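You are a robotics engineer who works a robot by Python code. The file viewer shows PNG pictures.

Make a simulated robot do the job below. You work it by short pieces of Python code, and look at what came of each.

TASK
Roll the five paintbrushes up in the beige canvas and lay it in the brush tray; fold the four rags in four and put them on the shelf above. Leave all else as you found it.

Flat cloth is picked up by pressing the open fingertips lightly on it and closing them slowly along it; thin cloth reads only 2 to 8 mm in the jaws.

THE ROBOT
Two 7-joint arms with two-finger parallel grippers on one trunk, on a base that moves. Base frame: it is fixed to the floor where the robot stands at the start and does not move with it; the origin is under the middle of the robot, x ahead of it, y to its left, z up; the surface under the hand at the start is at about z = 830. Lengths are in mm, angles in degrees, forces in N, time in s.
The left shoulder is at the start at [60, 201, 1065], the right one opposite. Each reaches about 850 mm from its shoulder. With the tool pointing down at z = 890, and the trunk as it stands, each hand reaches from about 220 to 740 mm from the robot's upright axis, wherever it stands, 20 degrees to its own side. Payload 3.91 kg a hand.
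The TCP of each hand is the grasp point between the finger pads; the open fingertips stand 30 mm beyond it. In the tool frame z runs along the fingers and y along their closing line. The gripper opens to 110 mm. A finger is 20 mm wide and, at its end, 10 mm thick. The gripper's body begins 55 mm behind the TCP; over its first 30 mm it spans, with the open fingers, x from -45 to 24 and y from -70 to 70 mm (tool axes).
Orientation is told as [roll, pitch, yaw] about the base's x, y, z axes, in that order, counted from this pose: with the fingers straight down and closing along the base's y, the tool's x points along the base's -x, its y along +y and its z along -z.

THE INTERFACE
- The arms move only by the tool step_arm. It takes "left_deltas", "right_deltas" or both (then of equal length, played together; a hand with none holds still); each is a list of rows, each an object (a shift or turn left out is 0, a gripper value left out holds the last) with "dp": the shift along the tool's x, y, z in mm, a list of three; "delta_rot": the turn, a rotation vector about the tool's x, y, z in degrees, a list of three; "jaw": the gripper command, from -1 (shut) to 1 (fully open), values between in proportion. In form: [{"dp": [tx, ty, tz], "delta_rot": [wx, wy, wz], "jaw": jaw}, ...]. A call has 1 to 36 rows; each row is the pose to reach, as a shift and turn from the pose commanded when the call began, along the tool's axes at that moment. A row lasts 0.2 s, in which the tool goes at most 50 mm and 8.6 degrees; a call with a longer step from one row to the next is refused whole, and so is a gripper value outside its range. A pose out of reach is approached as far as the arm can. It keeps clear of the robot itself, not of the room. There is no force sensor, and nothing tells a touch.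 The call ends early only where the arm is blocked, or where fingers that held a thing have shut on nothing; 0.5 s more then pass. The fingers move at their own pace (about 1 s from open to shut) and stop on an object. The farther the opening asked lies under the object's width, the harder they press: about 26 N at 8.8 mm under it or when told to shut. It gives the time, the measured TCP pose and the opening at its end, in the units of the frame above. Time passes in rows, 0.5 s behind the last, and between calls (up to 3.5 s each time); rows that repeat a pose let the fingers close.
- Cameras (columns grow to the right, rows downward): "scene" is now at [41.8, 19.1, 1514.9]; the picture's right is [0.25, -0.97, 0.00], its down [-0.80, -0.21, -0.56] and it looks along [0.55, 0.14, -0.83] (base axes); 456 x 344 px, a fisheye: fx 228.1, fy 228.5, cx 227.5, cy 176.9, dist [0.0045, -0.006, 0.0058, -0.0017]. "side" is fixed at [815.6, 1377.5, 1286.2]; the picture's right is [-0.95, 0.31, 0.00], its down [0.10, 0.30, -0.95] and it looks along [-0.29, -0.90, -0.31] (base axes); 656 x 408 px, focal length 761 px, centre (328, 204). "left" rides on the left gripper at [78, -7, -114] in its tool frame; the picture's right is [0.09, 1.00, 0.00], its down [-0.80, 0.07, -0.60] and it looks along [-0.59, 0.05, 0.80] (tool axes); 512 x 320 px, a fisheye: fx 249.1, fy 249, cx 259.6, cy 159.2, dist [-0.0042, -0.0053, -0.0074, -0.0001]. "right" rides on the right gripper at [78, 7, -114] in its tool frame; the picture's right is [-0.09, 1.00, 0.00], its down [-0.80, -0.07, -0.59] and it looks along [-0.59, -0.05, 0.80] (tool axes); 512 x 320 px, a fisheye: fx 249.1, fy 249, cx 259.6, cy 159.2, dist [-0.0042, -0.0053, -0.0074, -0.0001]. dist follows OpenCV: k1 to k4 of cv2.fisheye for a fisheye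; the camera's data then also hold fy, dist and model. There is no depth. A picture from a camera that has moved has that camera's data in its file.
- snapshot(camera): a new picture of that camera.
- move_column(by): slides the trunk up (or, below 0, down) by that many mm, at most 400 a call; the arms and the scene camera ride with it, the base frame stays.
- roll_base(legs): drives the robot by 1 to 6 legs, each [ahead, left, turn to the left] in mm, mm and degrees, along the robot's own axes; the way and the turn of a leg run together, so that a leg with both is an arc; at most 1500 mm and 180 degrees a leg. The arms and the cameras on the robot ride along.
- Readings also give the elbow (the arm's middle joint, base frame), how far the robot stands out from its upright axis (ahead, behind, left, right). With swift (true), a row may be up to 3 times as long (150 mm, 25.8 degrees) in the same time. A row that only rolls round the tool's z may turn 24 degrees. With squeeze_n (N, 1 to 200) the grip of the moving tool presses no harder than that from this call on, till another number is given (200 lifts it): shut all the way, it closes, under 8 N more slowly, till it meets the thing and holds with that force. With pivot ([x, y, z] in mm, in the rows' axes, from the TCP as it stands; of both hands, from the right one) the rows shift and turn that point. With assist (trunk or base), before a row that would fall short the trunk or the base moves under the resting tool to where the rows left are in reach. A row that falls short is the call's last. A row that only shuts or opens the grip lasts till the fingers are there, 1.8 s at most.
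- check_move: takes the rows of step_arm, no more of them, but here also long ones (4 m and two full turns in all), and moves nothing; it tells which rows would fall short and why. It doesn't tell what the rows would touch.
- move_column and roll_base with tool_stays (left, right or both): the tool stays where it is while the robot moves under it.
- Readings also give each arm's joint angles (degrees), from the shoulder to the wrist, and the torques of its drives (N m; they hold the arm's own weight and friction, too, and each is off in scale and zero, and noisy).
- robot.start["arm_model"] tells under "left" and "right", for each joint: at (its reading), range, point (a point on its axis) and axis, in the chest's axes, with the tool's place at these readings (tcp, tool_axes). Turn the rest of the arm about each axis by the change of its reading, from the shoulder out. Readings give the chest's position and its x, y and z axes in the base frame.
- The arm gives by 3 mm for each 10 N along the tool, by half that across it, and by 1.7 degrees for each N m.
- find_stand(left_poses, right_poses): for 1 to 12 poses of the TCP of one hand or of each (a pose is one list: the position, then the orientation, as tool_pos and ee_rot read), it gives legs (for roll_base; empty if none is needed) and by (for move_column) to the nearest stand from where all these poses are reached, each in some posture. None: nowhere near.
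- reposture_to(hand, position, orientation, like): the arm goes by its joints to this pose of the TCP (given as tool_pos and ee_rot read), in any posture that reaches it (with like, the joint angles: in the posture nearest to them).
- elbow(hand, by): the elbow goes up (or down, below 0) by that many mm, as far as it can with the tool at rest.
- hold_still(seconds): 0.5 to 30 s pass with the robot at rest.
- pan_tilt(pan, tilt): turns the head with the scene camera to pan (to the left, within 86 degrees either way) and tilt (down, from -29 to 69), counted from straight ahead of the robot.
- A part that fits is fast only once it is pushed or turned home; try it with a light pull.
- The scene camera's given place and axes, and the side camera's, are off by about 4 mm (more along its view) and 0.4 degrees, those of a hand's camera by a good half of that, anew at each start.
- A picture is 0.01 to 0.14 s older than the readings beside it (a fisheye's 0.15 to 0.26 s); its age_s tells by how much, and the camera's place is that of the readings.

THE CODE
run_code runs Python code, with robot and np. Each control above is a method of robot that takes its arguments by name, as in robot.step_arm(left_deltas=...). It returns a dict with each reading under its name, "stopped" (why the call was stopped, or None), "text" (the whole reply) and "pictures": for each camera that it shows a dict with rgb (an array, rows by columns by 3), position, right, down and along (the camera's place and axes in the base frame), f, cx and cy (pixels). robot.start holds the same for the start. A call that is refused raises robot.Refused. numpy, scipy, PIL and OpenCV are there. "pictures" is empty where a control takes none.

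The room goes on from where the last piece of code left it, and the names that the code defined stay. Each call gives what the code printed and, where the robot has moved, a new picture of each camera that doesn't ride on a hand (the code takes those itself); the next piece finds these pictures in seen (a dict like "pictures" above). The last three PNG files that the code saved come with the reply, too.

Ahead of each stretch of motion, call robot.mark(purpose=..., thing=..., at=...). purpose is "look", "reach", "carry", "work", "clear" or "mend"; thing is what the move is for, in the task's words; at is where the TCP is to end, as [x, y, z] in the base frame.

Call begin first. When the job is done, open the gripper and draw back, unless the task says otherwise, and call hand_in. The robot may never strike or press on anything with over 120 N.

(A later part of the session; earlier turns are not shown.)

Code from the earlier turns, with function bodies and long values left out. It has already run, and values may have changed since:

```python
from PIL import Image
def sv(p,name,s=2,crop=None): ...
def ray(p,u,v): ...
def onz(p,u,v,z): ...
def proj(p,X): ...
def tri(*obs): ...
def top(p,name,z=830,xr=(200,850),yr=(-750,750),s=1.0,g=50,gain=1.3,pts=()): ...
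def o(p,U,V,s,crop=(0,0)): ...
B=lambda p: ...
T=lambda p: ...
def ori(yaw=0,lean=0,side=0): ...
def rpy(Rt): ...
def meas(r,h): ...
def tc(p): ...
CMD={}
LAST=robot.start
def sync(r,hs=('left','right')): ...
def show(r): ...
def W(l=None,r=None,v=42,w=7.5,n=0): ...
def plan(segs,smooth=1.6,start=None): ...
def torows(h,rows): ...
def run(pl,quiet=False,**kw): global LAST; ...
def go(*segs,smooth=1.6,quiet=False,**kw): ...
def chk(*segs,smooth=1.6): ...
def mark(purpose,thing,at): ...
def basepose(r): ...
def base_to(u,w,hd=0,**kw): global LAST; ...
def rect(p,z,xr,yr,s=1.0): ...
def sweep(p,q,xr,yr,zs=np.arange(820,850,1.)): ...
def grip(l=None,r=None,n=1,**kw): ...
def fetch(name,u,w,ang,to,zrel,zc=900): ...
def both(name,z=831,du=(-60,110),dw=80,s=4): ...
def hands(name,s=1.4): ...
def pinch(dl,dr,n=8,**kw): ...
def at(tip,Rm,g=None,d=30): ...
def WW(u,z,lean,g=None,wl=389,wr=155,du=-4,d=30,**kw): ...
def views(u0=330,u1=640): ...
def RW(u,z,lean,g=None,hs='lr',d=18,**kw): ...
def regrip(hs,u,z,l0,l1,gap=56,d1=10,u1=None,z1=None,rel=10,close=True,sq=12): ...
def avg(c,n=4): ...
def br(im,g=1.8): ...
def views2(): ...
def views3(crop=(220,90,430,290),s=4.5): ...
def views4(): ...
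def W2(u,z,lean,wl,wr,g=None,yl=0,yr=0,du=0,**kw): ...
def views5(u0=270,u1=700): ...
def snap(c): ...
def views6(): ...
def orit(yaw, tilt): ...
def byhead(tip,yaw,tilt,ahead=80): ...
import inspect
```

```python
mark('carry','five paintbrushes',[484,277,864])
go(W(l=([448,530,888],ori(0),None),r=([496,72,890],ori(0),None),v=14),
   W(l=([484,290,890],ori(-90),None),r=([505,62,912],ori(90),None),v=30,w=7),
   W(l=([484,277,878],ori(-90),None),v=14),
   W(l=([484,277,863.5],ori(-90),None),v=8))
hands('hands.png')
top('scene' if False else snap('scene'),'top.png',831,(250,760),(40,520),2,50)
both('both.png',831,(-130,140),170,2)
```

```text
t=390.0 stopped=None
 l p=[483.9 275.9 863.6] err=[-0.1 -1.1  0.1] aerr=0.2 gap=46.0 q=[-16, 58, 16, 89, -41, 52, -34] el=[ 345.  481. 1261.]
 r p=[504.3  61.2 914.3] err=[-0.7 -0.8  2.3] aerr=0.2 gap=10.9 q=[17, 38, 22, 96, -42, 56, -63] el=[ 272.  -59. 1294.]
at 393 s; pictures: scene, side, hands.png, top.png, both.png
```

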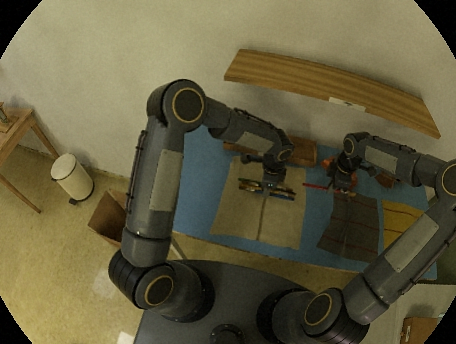

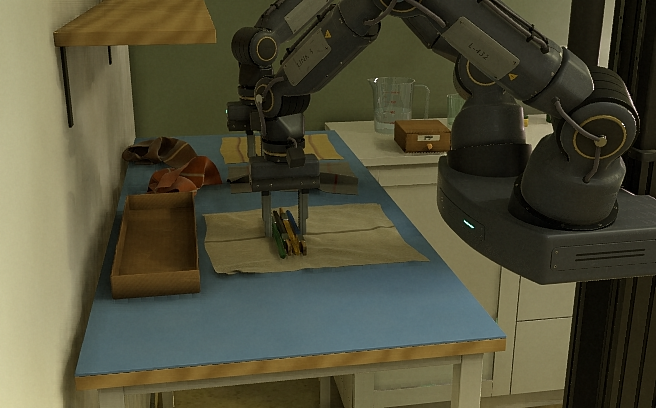

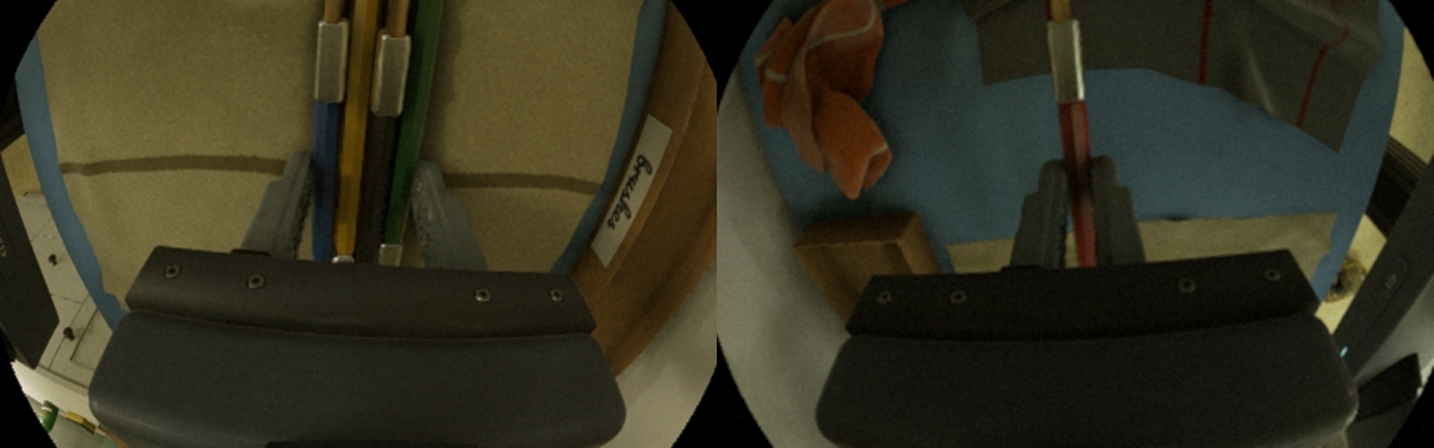

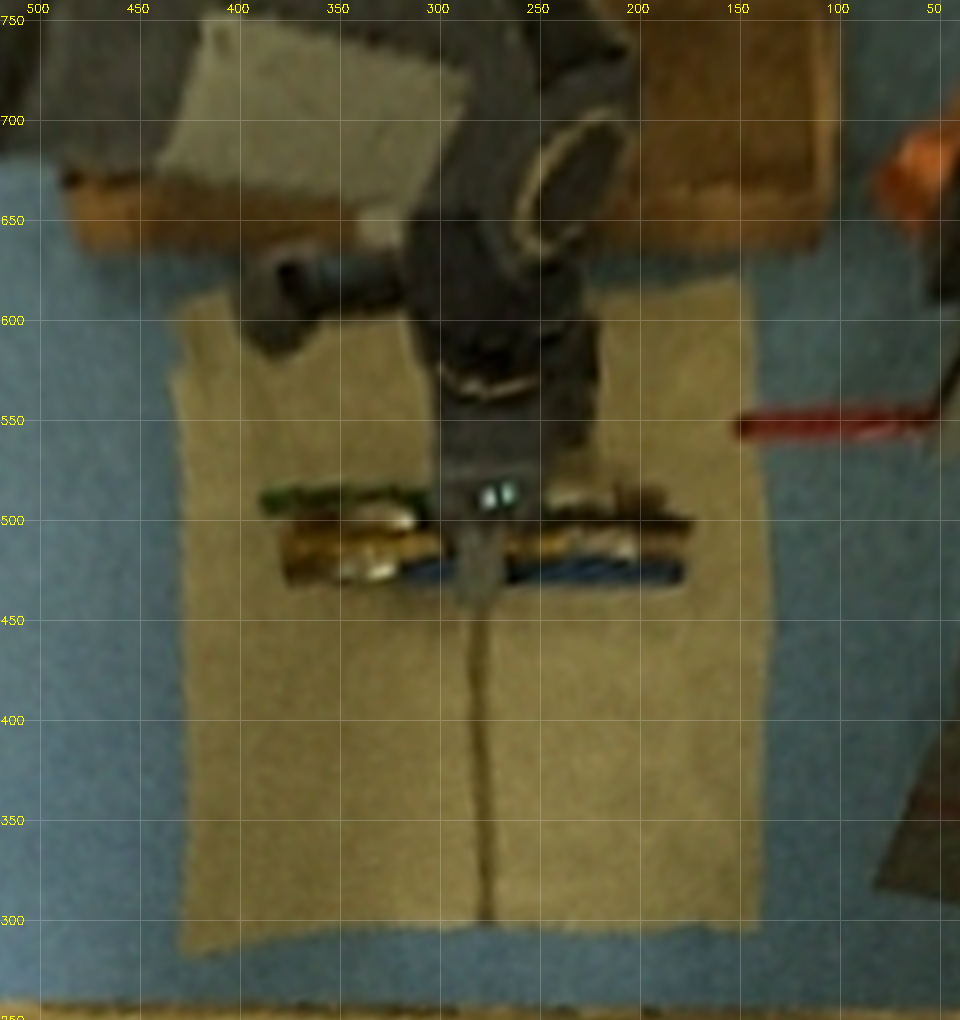

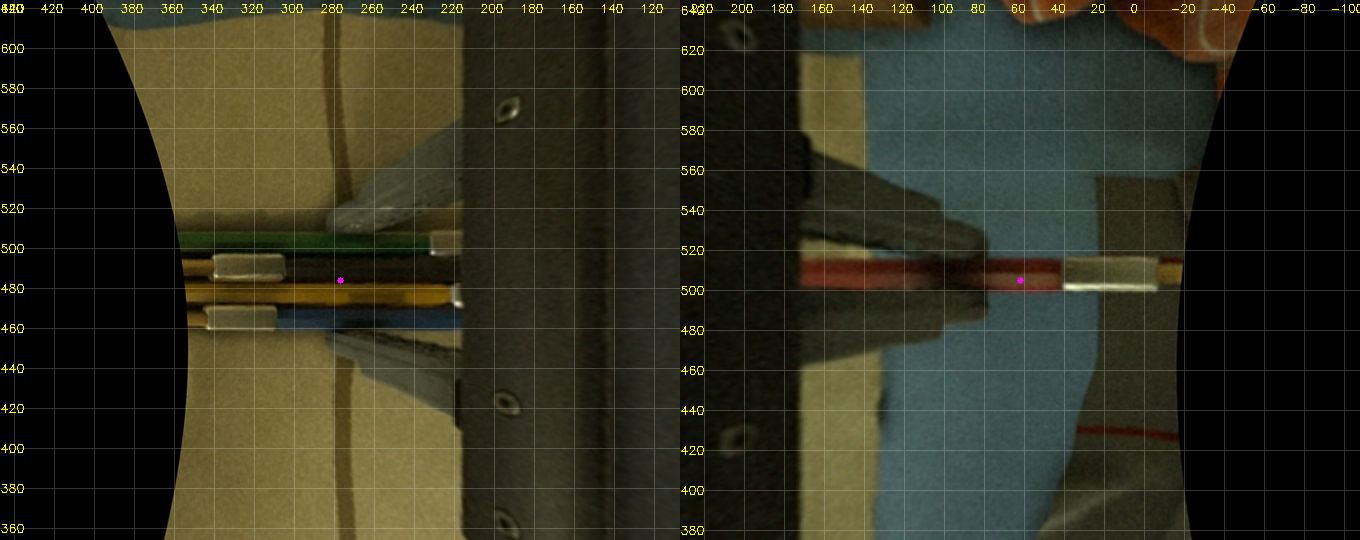

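```python
CMD['right'][0]=CMD['right'][0]+np.array([-0.5,-0.4,2.3]); CMD['left'][0]=CMD['left'][0]+np.array([0,-0.8,0])
mark('clear','five paintbrushes',[590,435,895])
go(W(l=(CMD['left'][0],ori(-90),56),n=1),W(l=([484,277,897],ori(-90),58),v=14),quiet=True)
mark('carry','red paintbrush',[510,277,890])
go(W(l=([560,420,905],ori(-30),40),r=([508,190,905],ori(90),None),v=30),
   W(l=([590,432,893],ori(0),36),r=([510,277,890],ori(90),None),v=24))
hands('hands.png')
top(snap('scene'),'top.png',831,(250,760),(40,520),2,50)
both('both.png',838,(-90,70),110,3)
```

```text
t=404.2 stopped=None
 l p=[589.8 432.  892.7] err=[-0.2  0.  -0.3] aerr=0.2 gap=36.1 q=[-9, 54, -2, 74, -22, 57, 20] el=[ 339.  523. 1266.]
 r p=[508.9 276.9 890.7] err=[-1.1 -0.1  0.7] aerr=0.2 gap=10.9 q=[-9, 55, 22, 86, -44, 58, -37] el=[ 346.   64. 1260.]
at 404 s; pictures: scene, side, hands.png, top.png, both.png
```

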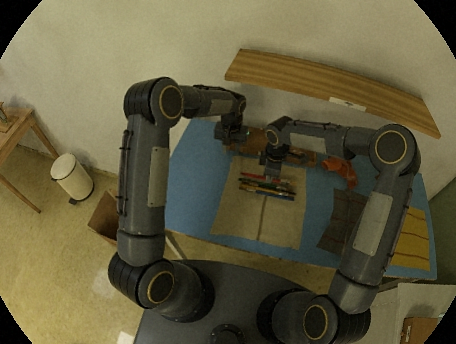

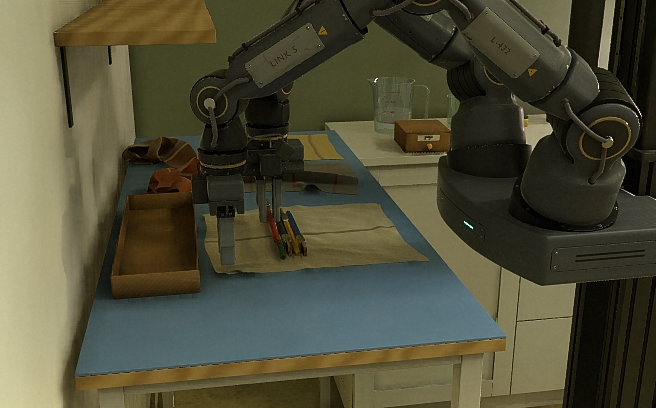

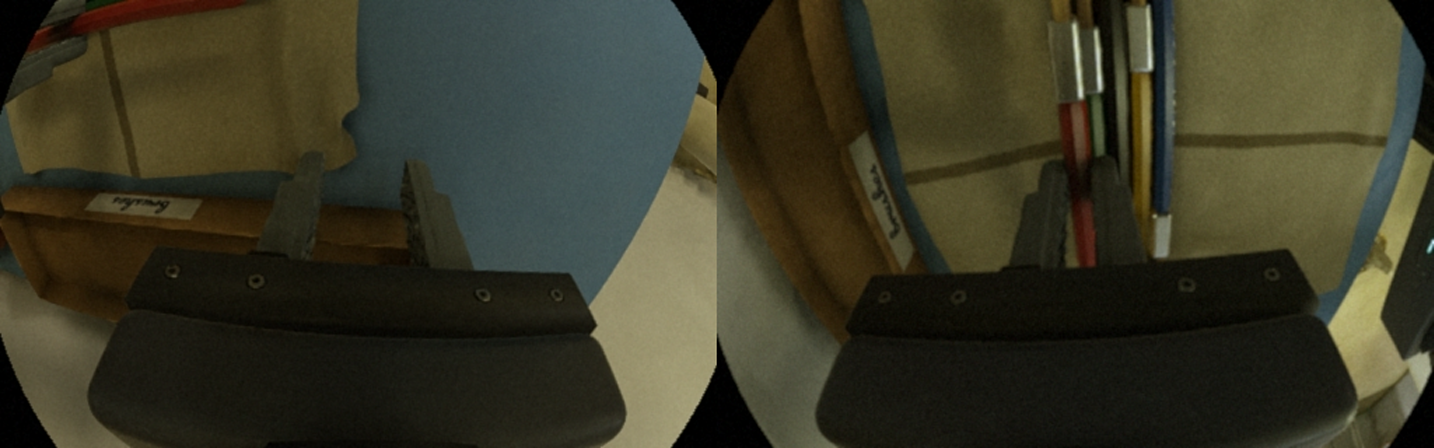

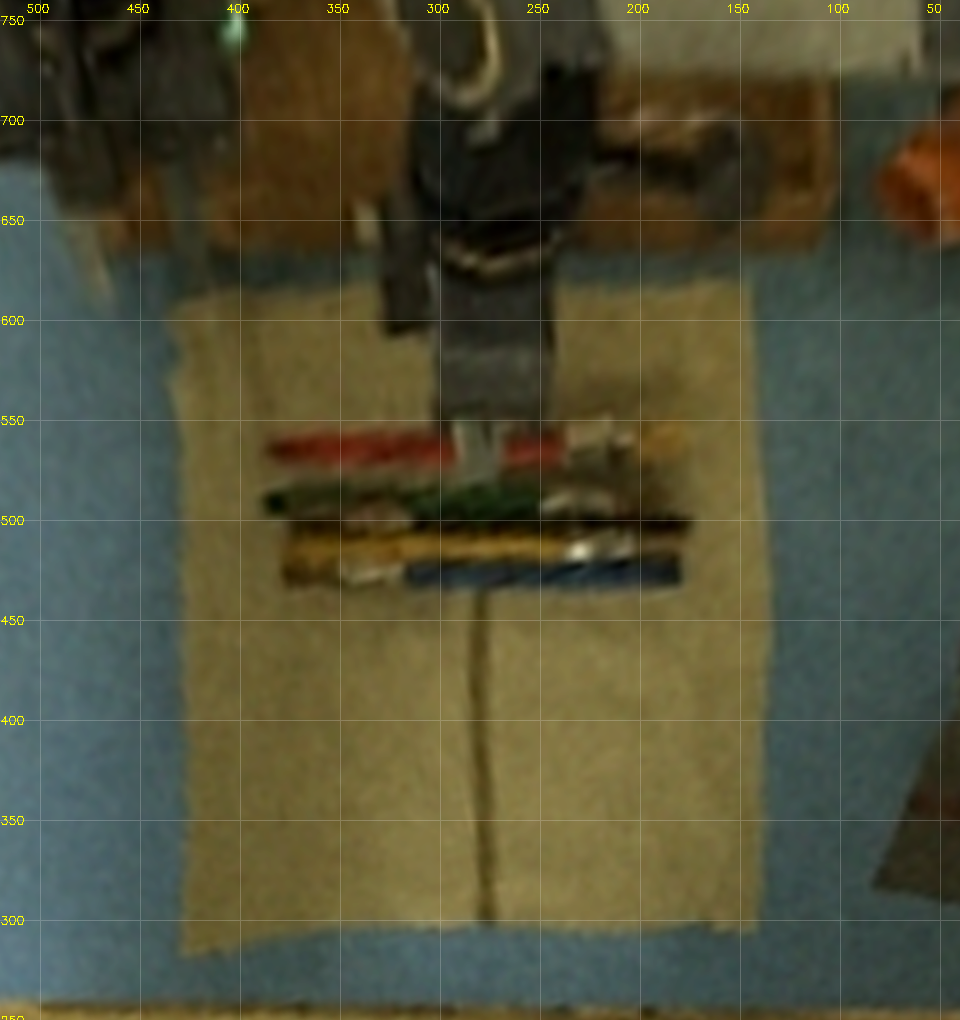

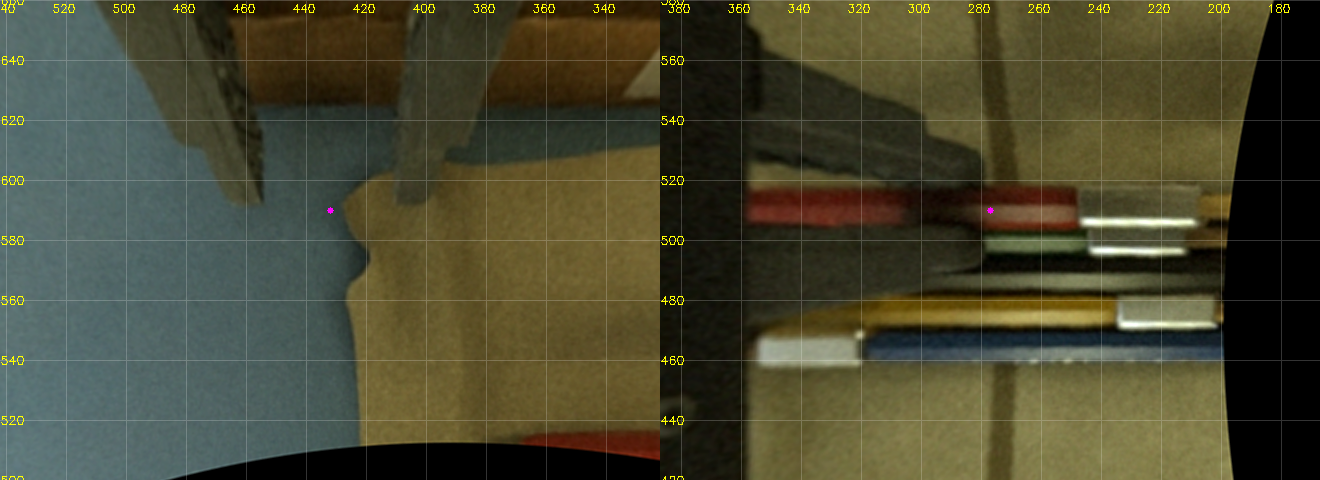

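```python
mark('carry','red paintbrush',[515,277,877])
go(W(r=([515.3,277,877],ori(90),None),v=7),quiet=True)
mark('clear','red paintbrush',[515,270,900])
go(W(r=([515.3,277,878],ori(90),22),n=2),W(r=([517,272,898],ori(90),26),v=14),quiet=True)
mark('reach','beige canvas',[612,166,859])
go(W(l=([598,402,885],ori(0),36),r=([608,168,888],ori(0),36),v=26),
   W(l=([599,397,872],ori(0),36),r=([612,166,872],ori(0),36),v=10))
hands('hands.png')
top(snap('scene'),'top.png',831,(250,760),(40,520),2,50)
both('both.png',831,(-90,50),90,3.5)
```

```text
t=410.5 stopped=None
 l p=[598.6 397.3 872.4] err=[-0.4  0.3  0.4] aerr=0.2 gap=36.1 q=[-11, 59, -2, 70, -22, 57, 23] el=[ 354.  500. 1249.]
 r p=[611.7 166.4 872.4] err=[-0.3  0.4  0.4] aerr=0.3 gap=35.9 q=[-6, 60, 4, 67, -27, 60, 23] el=[ 361.   59. 1236.]
at 410 s; pictures: scene, side, hands.png, top.png, both.png
```

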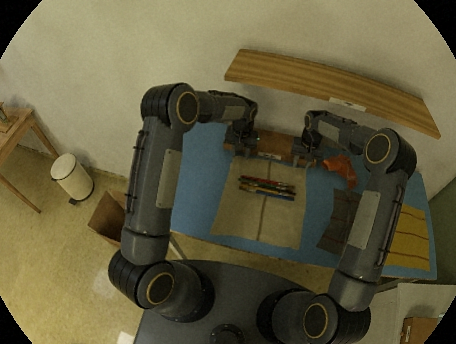

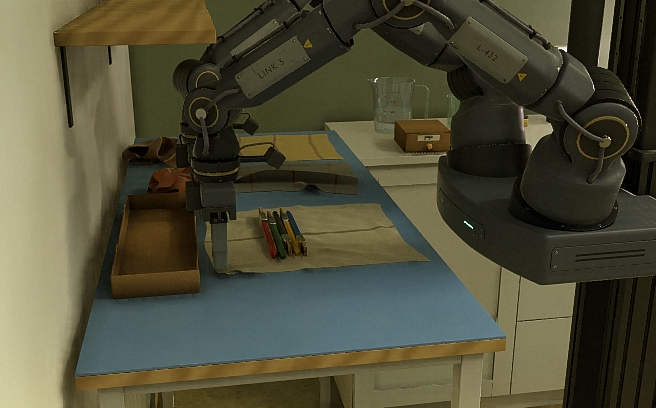

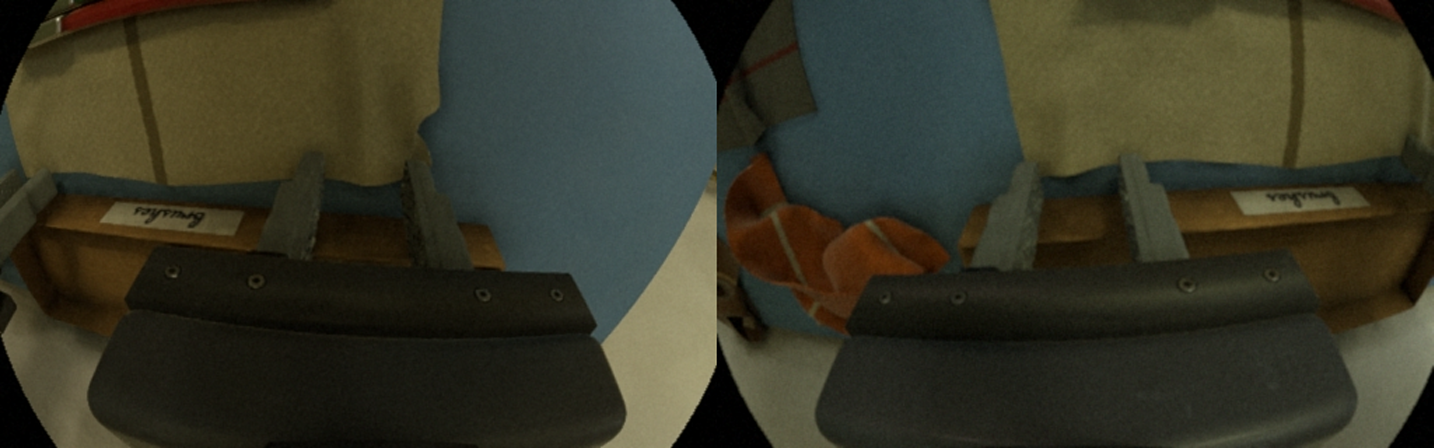

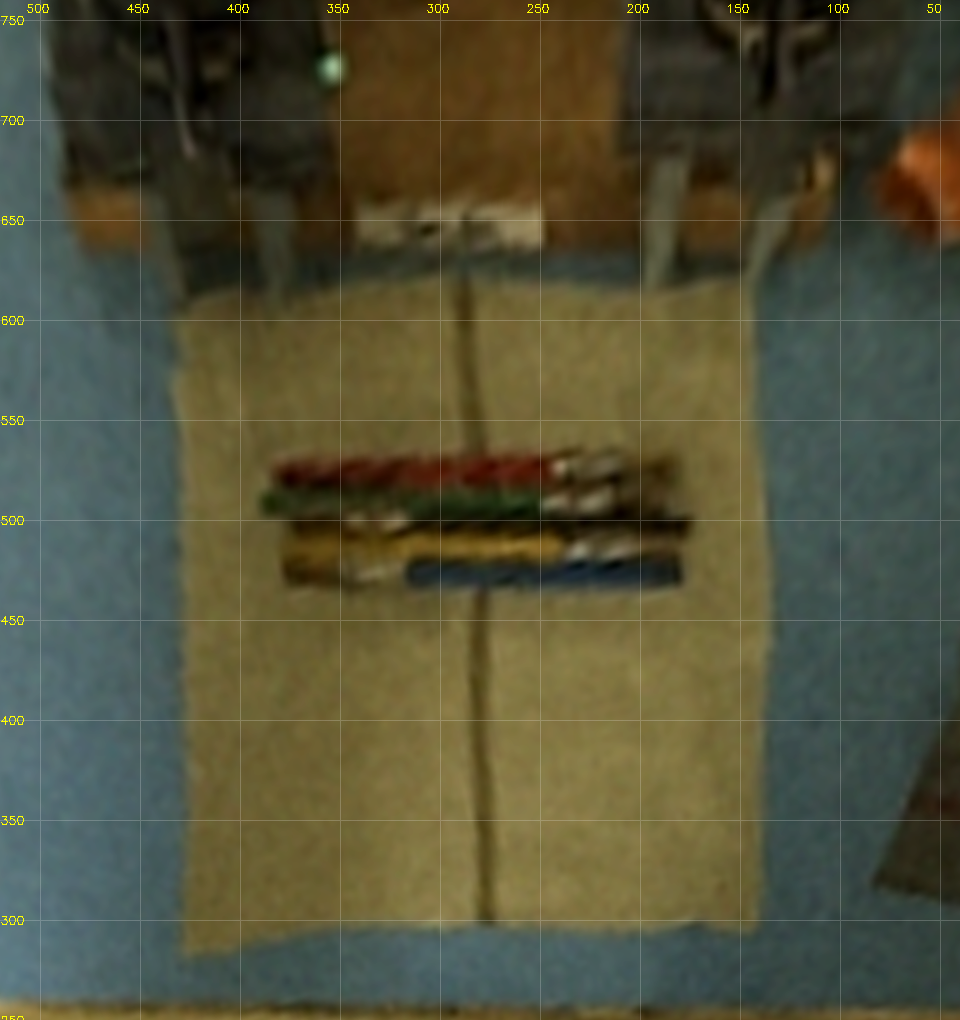

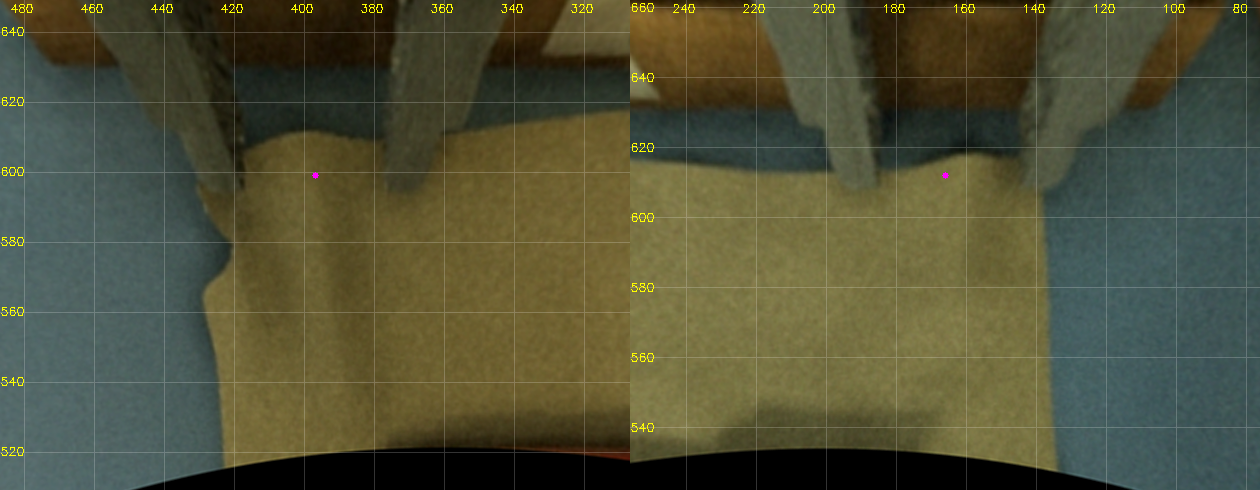

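```python
mark('reach','beige canvas',[609,180,859])
go(W(l=([601,398,859],ori(0),36),r=([609,165,859],ori(0),36),v=7),squeeze_n=200)
pinch([0,-16,0],[0,16,0])
hands('hands.png')
both('both.png',831,(-90,50),90,3.5)
```

```text
t=411.7 stopped=None
 l p=[600.9 398.2 861.3] err=[-0.1  0.2  2.3] aerr=0.4 gap=35.9 q=[-11, 60, -2, 69, -22, 56, 23] el=[ 358.  499. 1241.]
 r p=[608.5 165.3 861.3] err=[-0.5  0.3  2.3] aerr=0.2 gap=35.9 q=[-5, 60, 4, 68, -27, 58, 23] el=[ 364.   59. 1233.]
t=414.4 stopped=None
 l p=[601.2 383.4 861.2] err=[0.2 1.4 2.2] aerr=0.2 gap=4.4 q=[-12, 62, -2, 68, -22, 57, 24] el=[ 360.  489. 1238.]
 r p=[608.8 180.6 861.3] err=[-0.2 -0.4  2.3] aerr=0.1 gap=2.1 q=[-7, 61, 4, 67, -27, 58, 25] el=[ 365.   69. 1231.]
at 414 s; pictures: scene, side, hands.png, both.png
```

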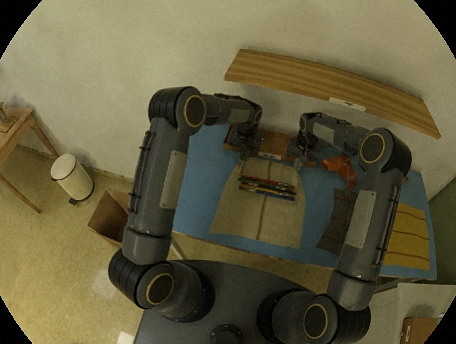

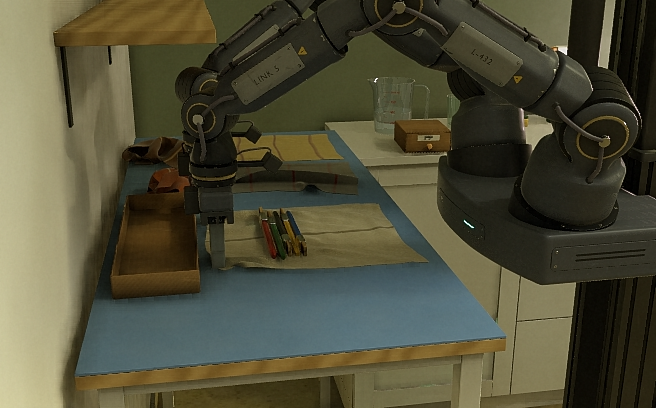

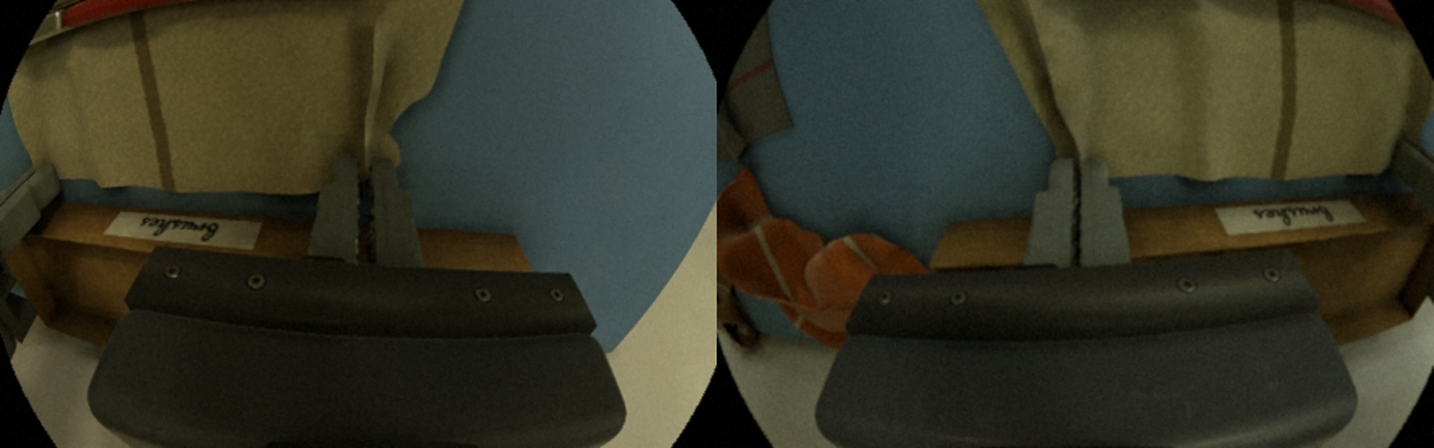

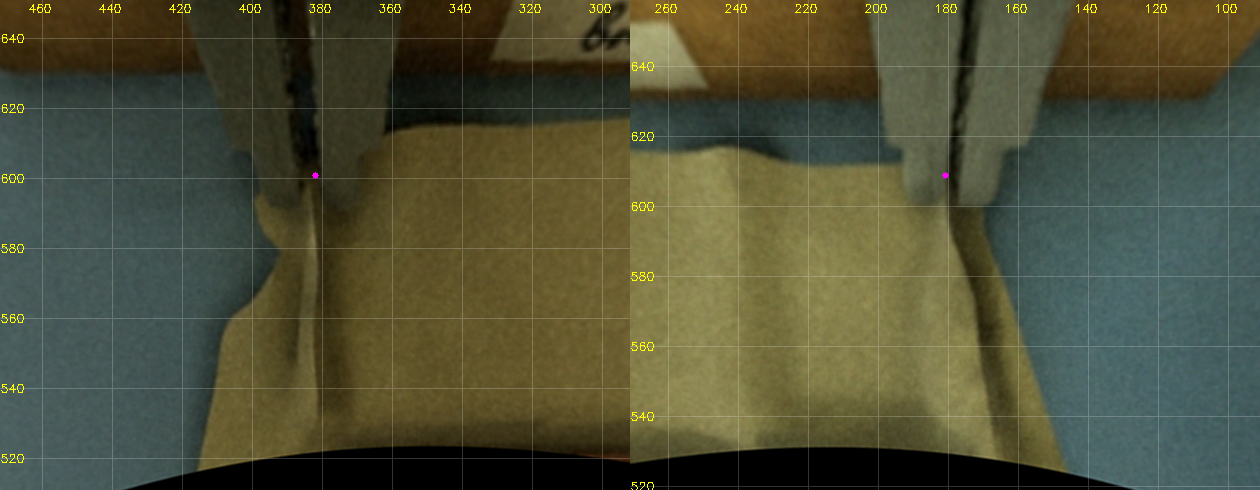

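```python
def P2(l,r,lean,g=None,**kw): return W(l=at(l,ori(0,lean),g),r=at(r,ori(0,lean),g),**kw)
segs=[P2([594,382,856],[602,181,858],-3,v=14),P2([562,382,888],[567,181,893],-12,v=16),P2([520,383,900],[520,180,906],-22,v=16),
      P2([484,384,885],[480,179,889],-30,v=16),P2([463,385,859],[456,178,858],-35,v=12)]
chk(*segs)
mark('work','beige canvas',[440,178,883])
go(*segs)
hands('hands.png')
sv(snap('side')['rgb'],'side.png',4,(180,130,440,300))
top(snap('scene'),'top.png',840,(250,760),(40,520),2,50)
```

```text
17 rows: every row is in reach
t=419.8 stopped=None
 l p=[445.5 385.3 884.1] err=[-0.3  0.3  0.5] aerr=0.4 gap=1.8 q=[-45, 44, -28, 129, 41, -19, -20] el=[ 237.  418. 1350.]
 r p=[438.5 178.6 882.8] err=[-0.3  0.6  0.2] aerr=0.2 gap=2.1 q=[-70, 67, -64, 132, -47, -27, 83] el=[ 175.  320. 1289.]
at 420 s; pictures: scene, side, hands.png, side.png, top.png
```

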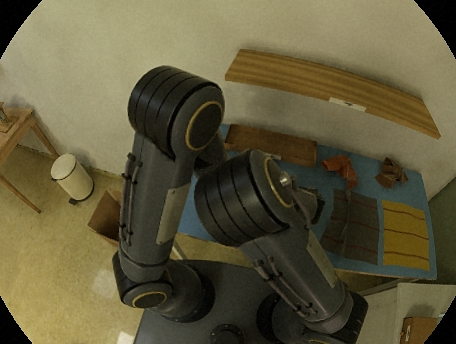

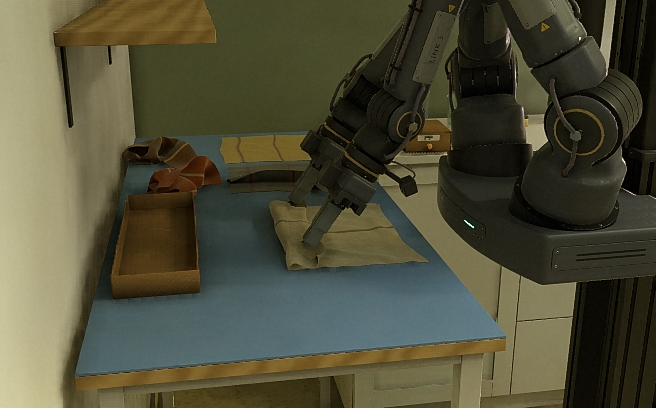

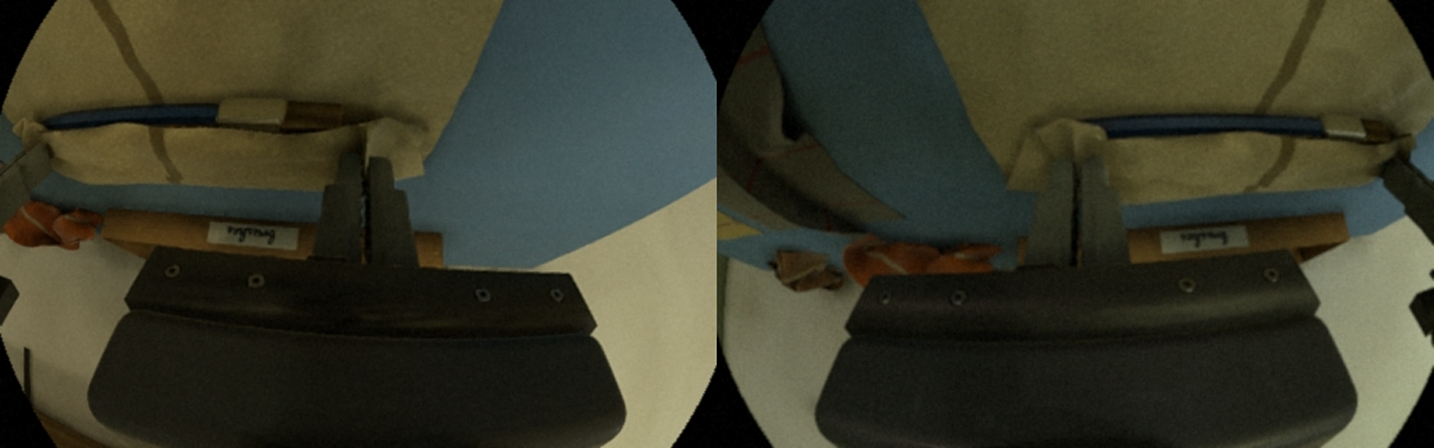

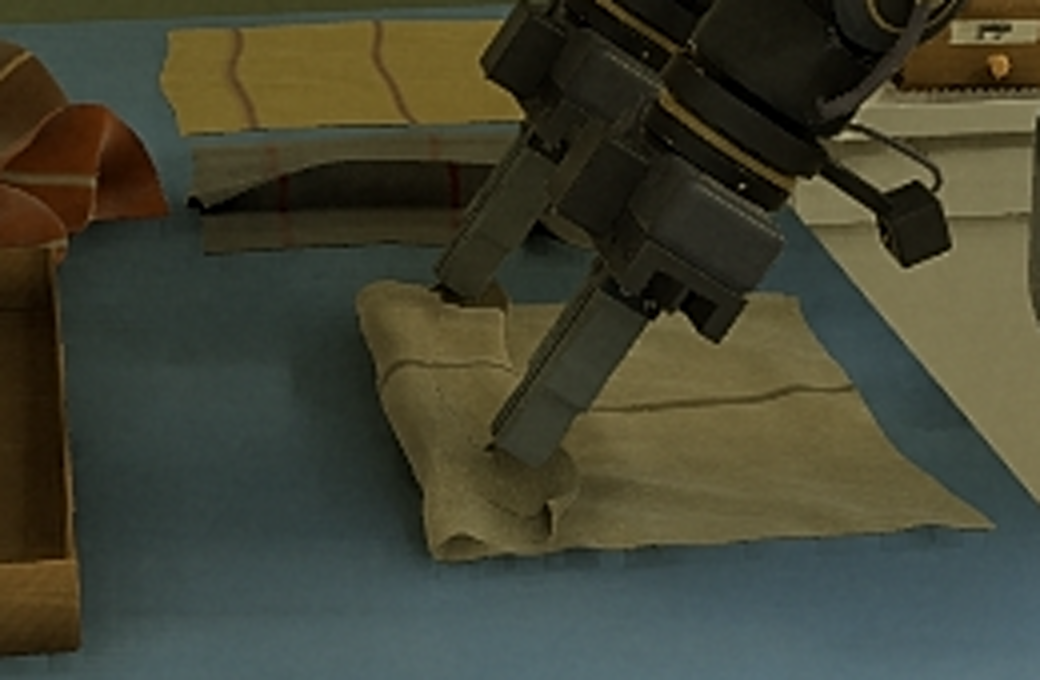

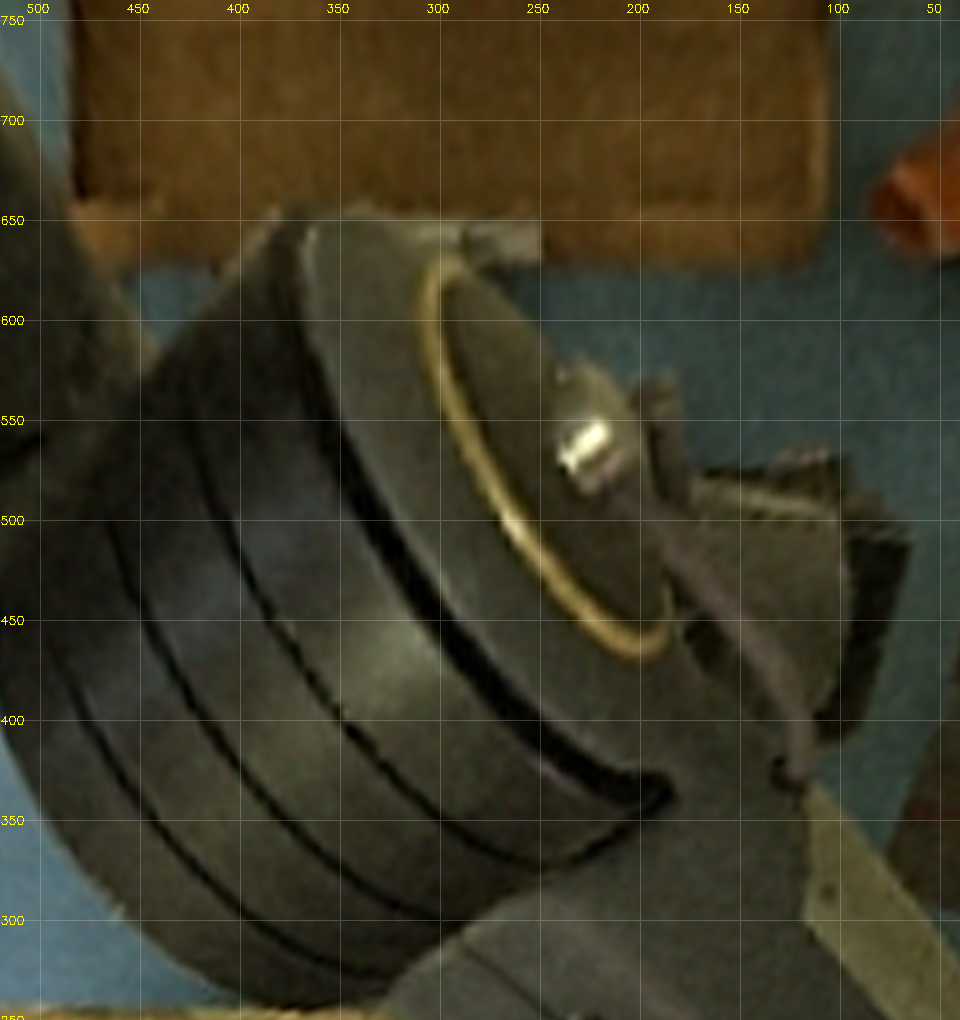

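```python
mark('clear','beige canvas',[430,160,915])
go(P2([455,386,856],[449,177,855],-35,v=8),P2([452,398,857],[446,165,856],-35,30,n=3),quiet=True)
segs=[P2([436,400,885],[432,162,885],-28,34,v=20),P2([420,402,905],[420,158,905],0,36,v=20,w=5)]
chk(*segs)
go(*segs)
hands('hands.png')
sv(snap('side')['rgb'],'side.png',4,(180,130,440,300))
top(snap('scene'),'top.png',840,(250,760),(40,520),2,50)
```

```text
9 rows: every row is in reach
t=424.9 stopped=None
 l p=[419.3 402.3 934.9] err=[-0.7  0.3 -0.1] aerr=0.2 gap=36.4 q=[-57, 44, -52, 111, 19, 45, -2] el=[ 197.  394. 1362.]
 r p=[418.8 157.5 935.6] err=[-1.2 -0.5  0.6] aerr=0.1 gap=35.9 q=[-66, 60, -76, 113, -133, -56, 151] el=[ 190.  281. 1316.]
at 425 s; pictures: scene, side, hands.png, side.png, top.png
```

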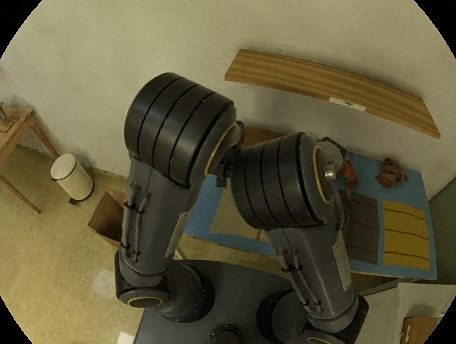

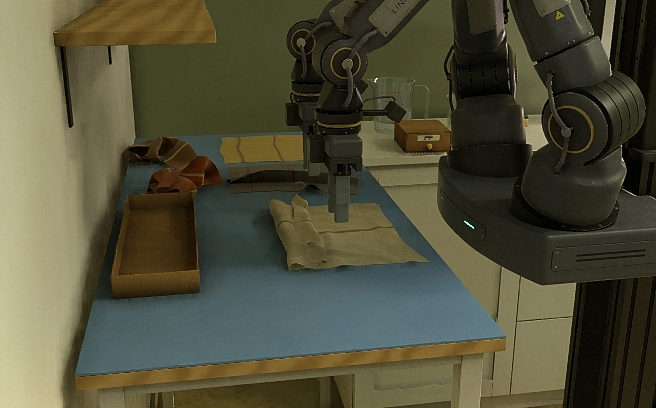

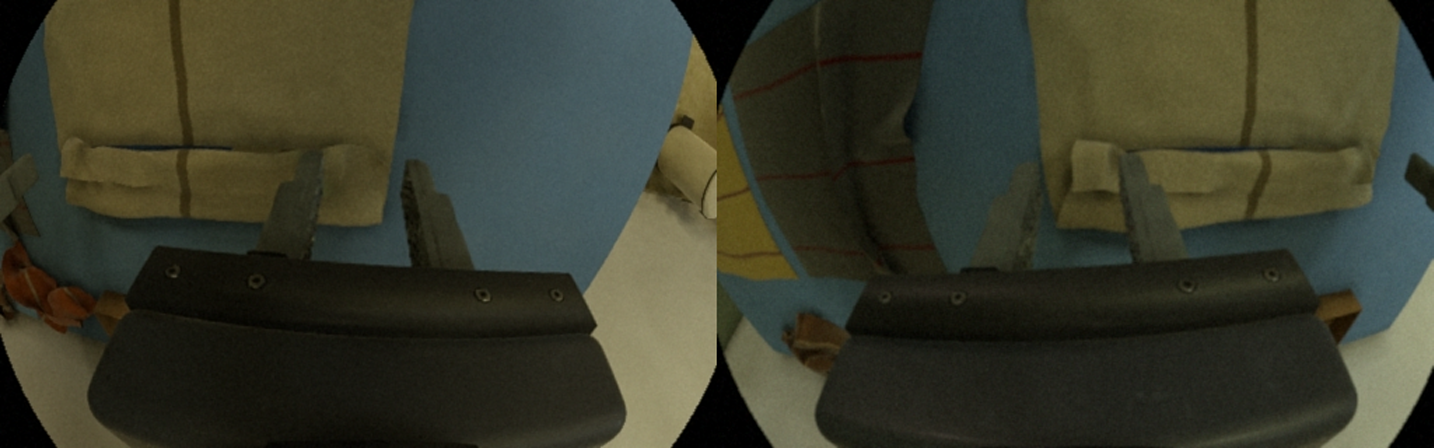

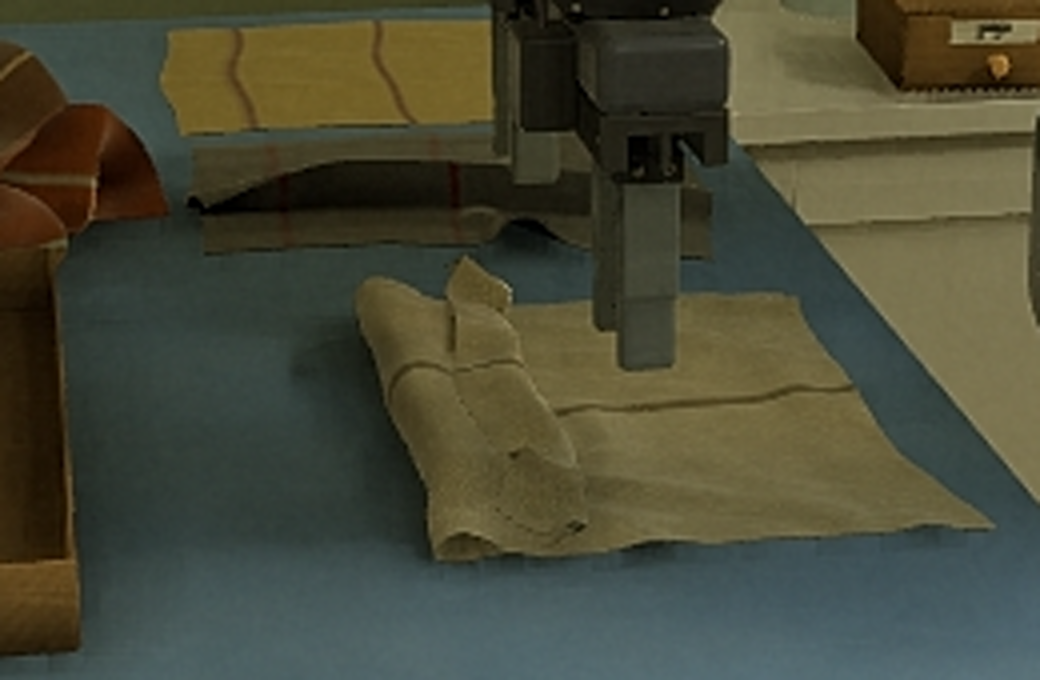

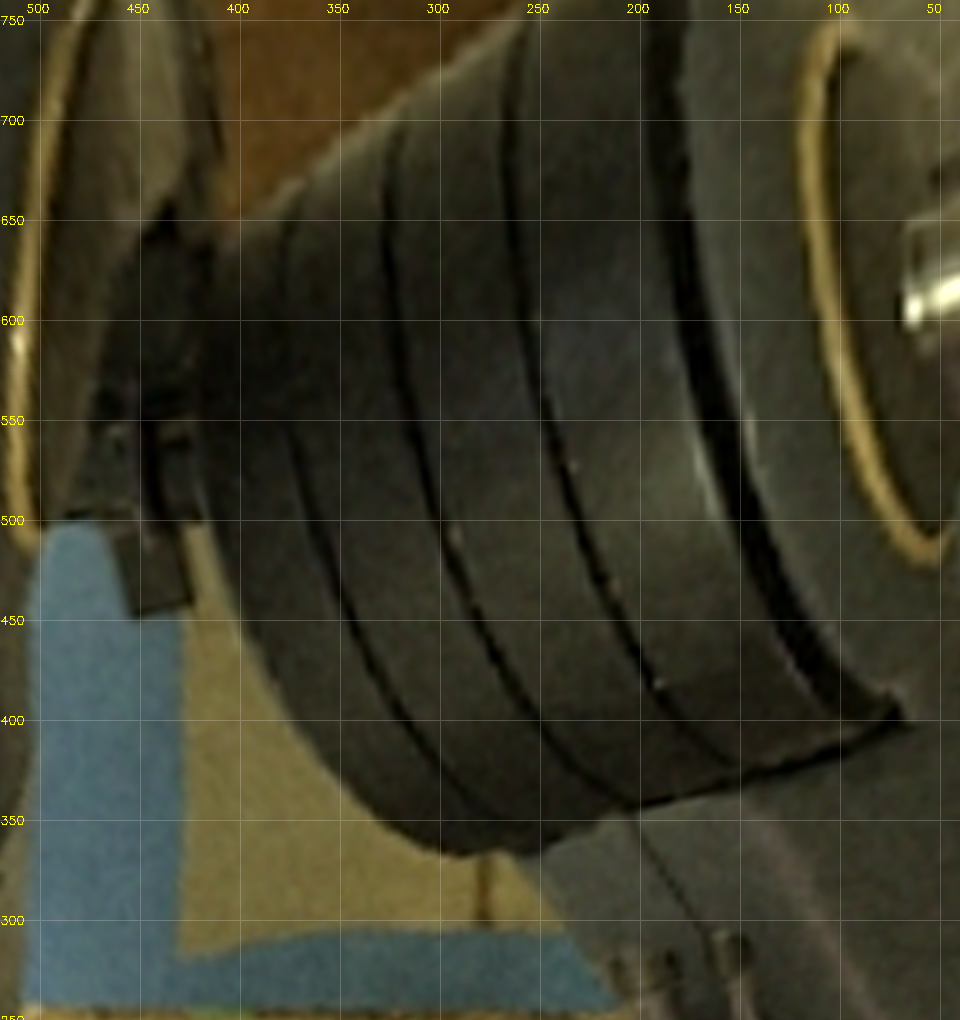

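```python
cl,cr=snap('left'),snap('right')
a=top(cl,None,850,(380,560),(120,440),3,20,gain=1.6);b=top(cr,None,850,(380,560),(120,440),3,20,gain=1.6)
Image.fromarray(np.vstack([a,b])).save('both.png')
print({h:[(j['range']) for j in robot.start['arm_model'][h]['joints']] if 'joints' in robot.start['arm_model'][h] else robot.start['arm_model'][h] for h in ('left',)})
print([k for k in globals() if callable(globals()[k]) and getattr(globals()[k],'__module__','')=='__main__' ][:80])
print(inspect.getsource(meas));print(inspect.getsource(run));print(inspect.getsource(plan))
print(LAST.keys())
```

```text
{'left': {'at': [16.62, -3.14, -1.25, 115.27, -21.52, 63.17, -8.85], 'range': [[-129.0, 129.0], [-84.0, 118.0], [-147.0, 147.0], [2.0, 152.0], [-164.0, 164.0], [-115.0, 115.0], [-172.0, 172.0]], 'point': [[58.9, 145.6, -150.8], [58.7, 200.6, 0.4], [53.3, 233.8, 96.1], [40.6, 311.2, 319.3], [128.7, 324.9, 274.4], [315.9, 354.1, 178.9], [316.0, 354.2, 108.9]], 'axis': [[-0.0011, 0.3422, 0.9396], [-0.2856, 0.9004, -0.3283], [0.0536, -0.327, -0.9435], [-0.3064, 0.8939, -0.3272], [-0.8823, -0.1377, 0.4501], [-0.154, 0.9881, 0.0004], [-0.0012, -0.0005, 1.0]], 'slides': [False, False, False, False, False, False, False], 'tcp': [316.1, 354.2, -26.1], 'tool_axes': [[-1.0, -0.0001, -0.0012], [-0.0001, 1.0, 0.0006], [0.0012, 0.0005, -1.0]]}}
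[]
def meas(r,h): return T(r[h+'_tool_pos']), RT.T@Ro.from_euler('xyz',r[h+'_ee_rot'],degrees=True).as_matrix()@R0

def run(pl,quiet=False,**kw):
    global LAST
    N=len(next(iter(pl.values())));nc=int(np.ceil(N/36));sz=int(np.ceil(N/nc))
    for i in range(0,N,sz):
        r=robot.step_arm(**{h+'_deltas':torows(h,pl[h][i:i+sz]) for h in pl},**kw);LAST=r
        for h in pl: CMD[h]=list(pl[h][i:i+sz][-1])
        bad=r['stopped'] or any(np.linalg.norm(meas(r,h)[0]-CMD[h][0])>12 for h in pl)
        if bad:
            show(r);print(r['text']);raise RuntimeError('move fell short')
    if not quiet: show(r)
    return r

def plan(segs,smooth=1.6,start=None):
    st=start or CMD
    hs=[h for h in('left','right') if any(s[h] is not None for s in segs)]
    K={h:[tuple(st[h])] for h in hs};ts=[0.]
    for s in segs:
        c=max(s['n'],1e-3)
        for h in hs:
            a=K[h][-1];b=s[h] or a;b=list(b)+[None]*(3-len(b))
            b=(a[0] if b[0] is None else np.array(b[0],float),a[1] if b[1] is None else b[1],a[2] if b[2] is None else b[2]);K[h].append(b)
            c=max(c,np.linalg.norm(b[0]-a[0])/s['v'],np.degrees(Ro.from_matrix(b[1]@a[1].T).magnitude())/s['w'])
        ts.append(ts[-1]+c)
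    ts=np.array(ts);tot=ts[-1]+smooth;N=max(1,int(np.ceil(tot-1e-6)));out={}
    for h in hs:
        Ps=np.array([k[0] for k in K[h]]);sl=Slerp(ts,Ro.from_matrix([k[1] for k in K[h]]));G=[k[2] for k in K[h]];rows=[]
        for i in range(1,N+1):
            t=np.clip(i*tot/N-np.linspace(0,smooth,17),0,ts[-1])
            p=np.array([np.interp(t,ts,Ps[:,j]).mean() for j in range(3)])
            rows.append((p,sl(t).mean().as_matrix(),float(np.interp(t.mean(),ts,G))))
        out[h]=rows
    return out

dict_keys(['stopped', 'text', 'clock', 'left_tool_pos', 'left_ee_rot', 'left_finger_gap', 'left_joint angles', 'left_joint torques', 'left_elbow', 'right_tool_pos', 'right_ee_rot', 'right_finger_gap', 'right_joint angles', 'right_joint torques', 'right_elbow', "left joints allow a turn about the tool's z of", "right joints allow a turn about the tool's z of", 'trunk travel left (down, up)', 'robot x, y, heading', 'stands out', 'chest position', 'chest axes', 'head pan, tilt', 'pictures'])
at 425 s; pictures: both.png
```

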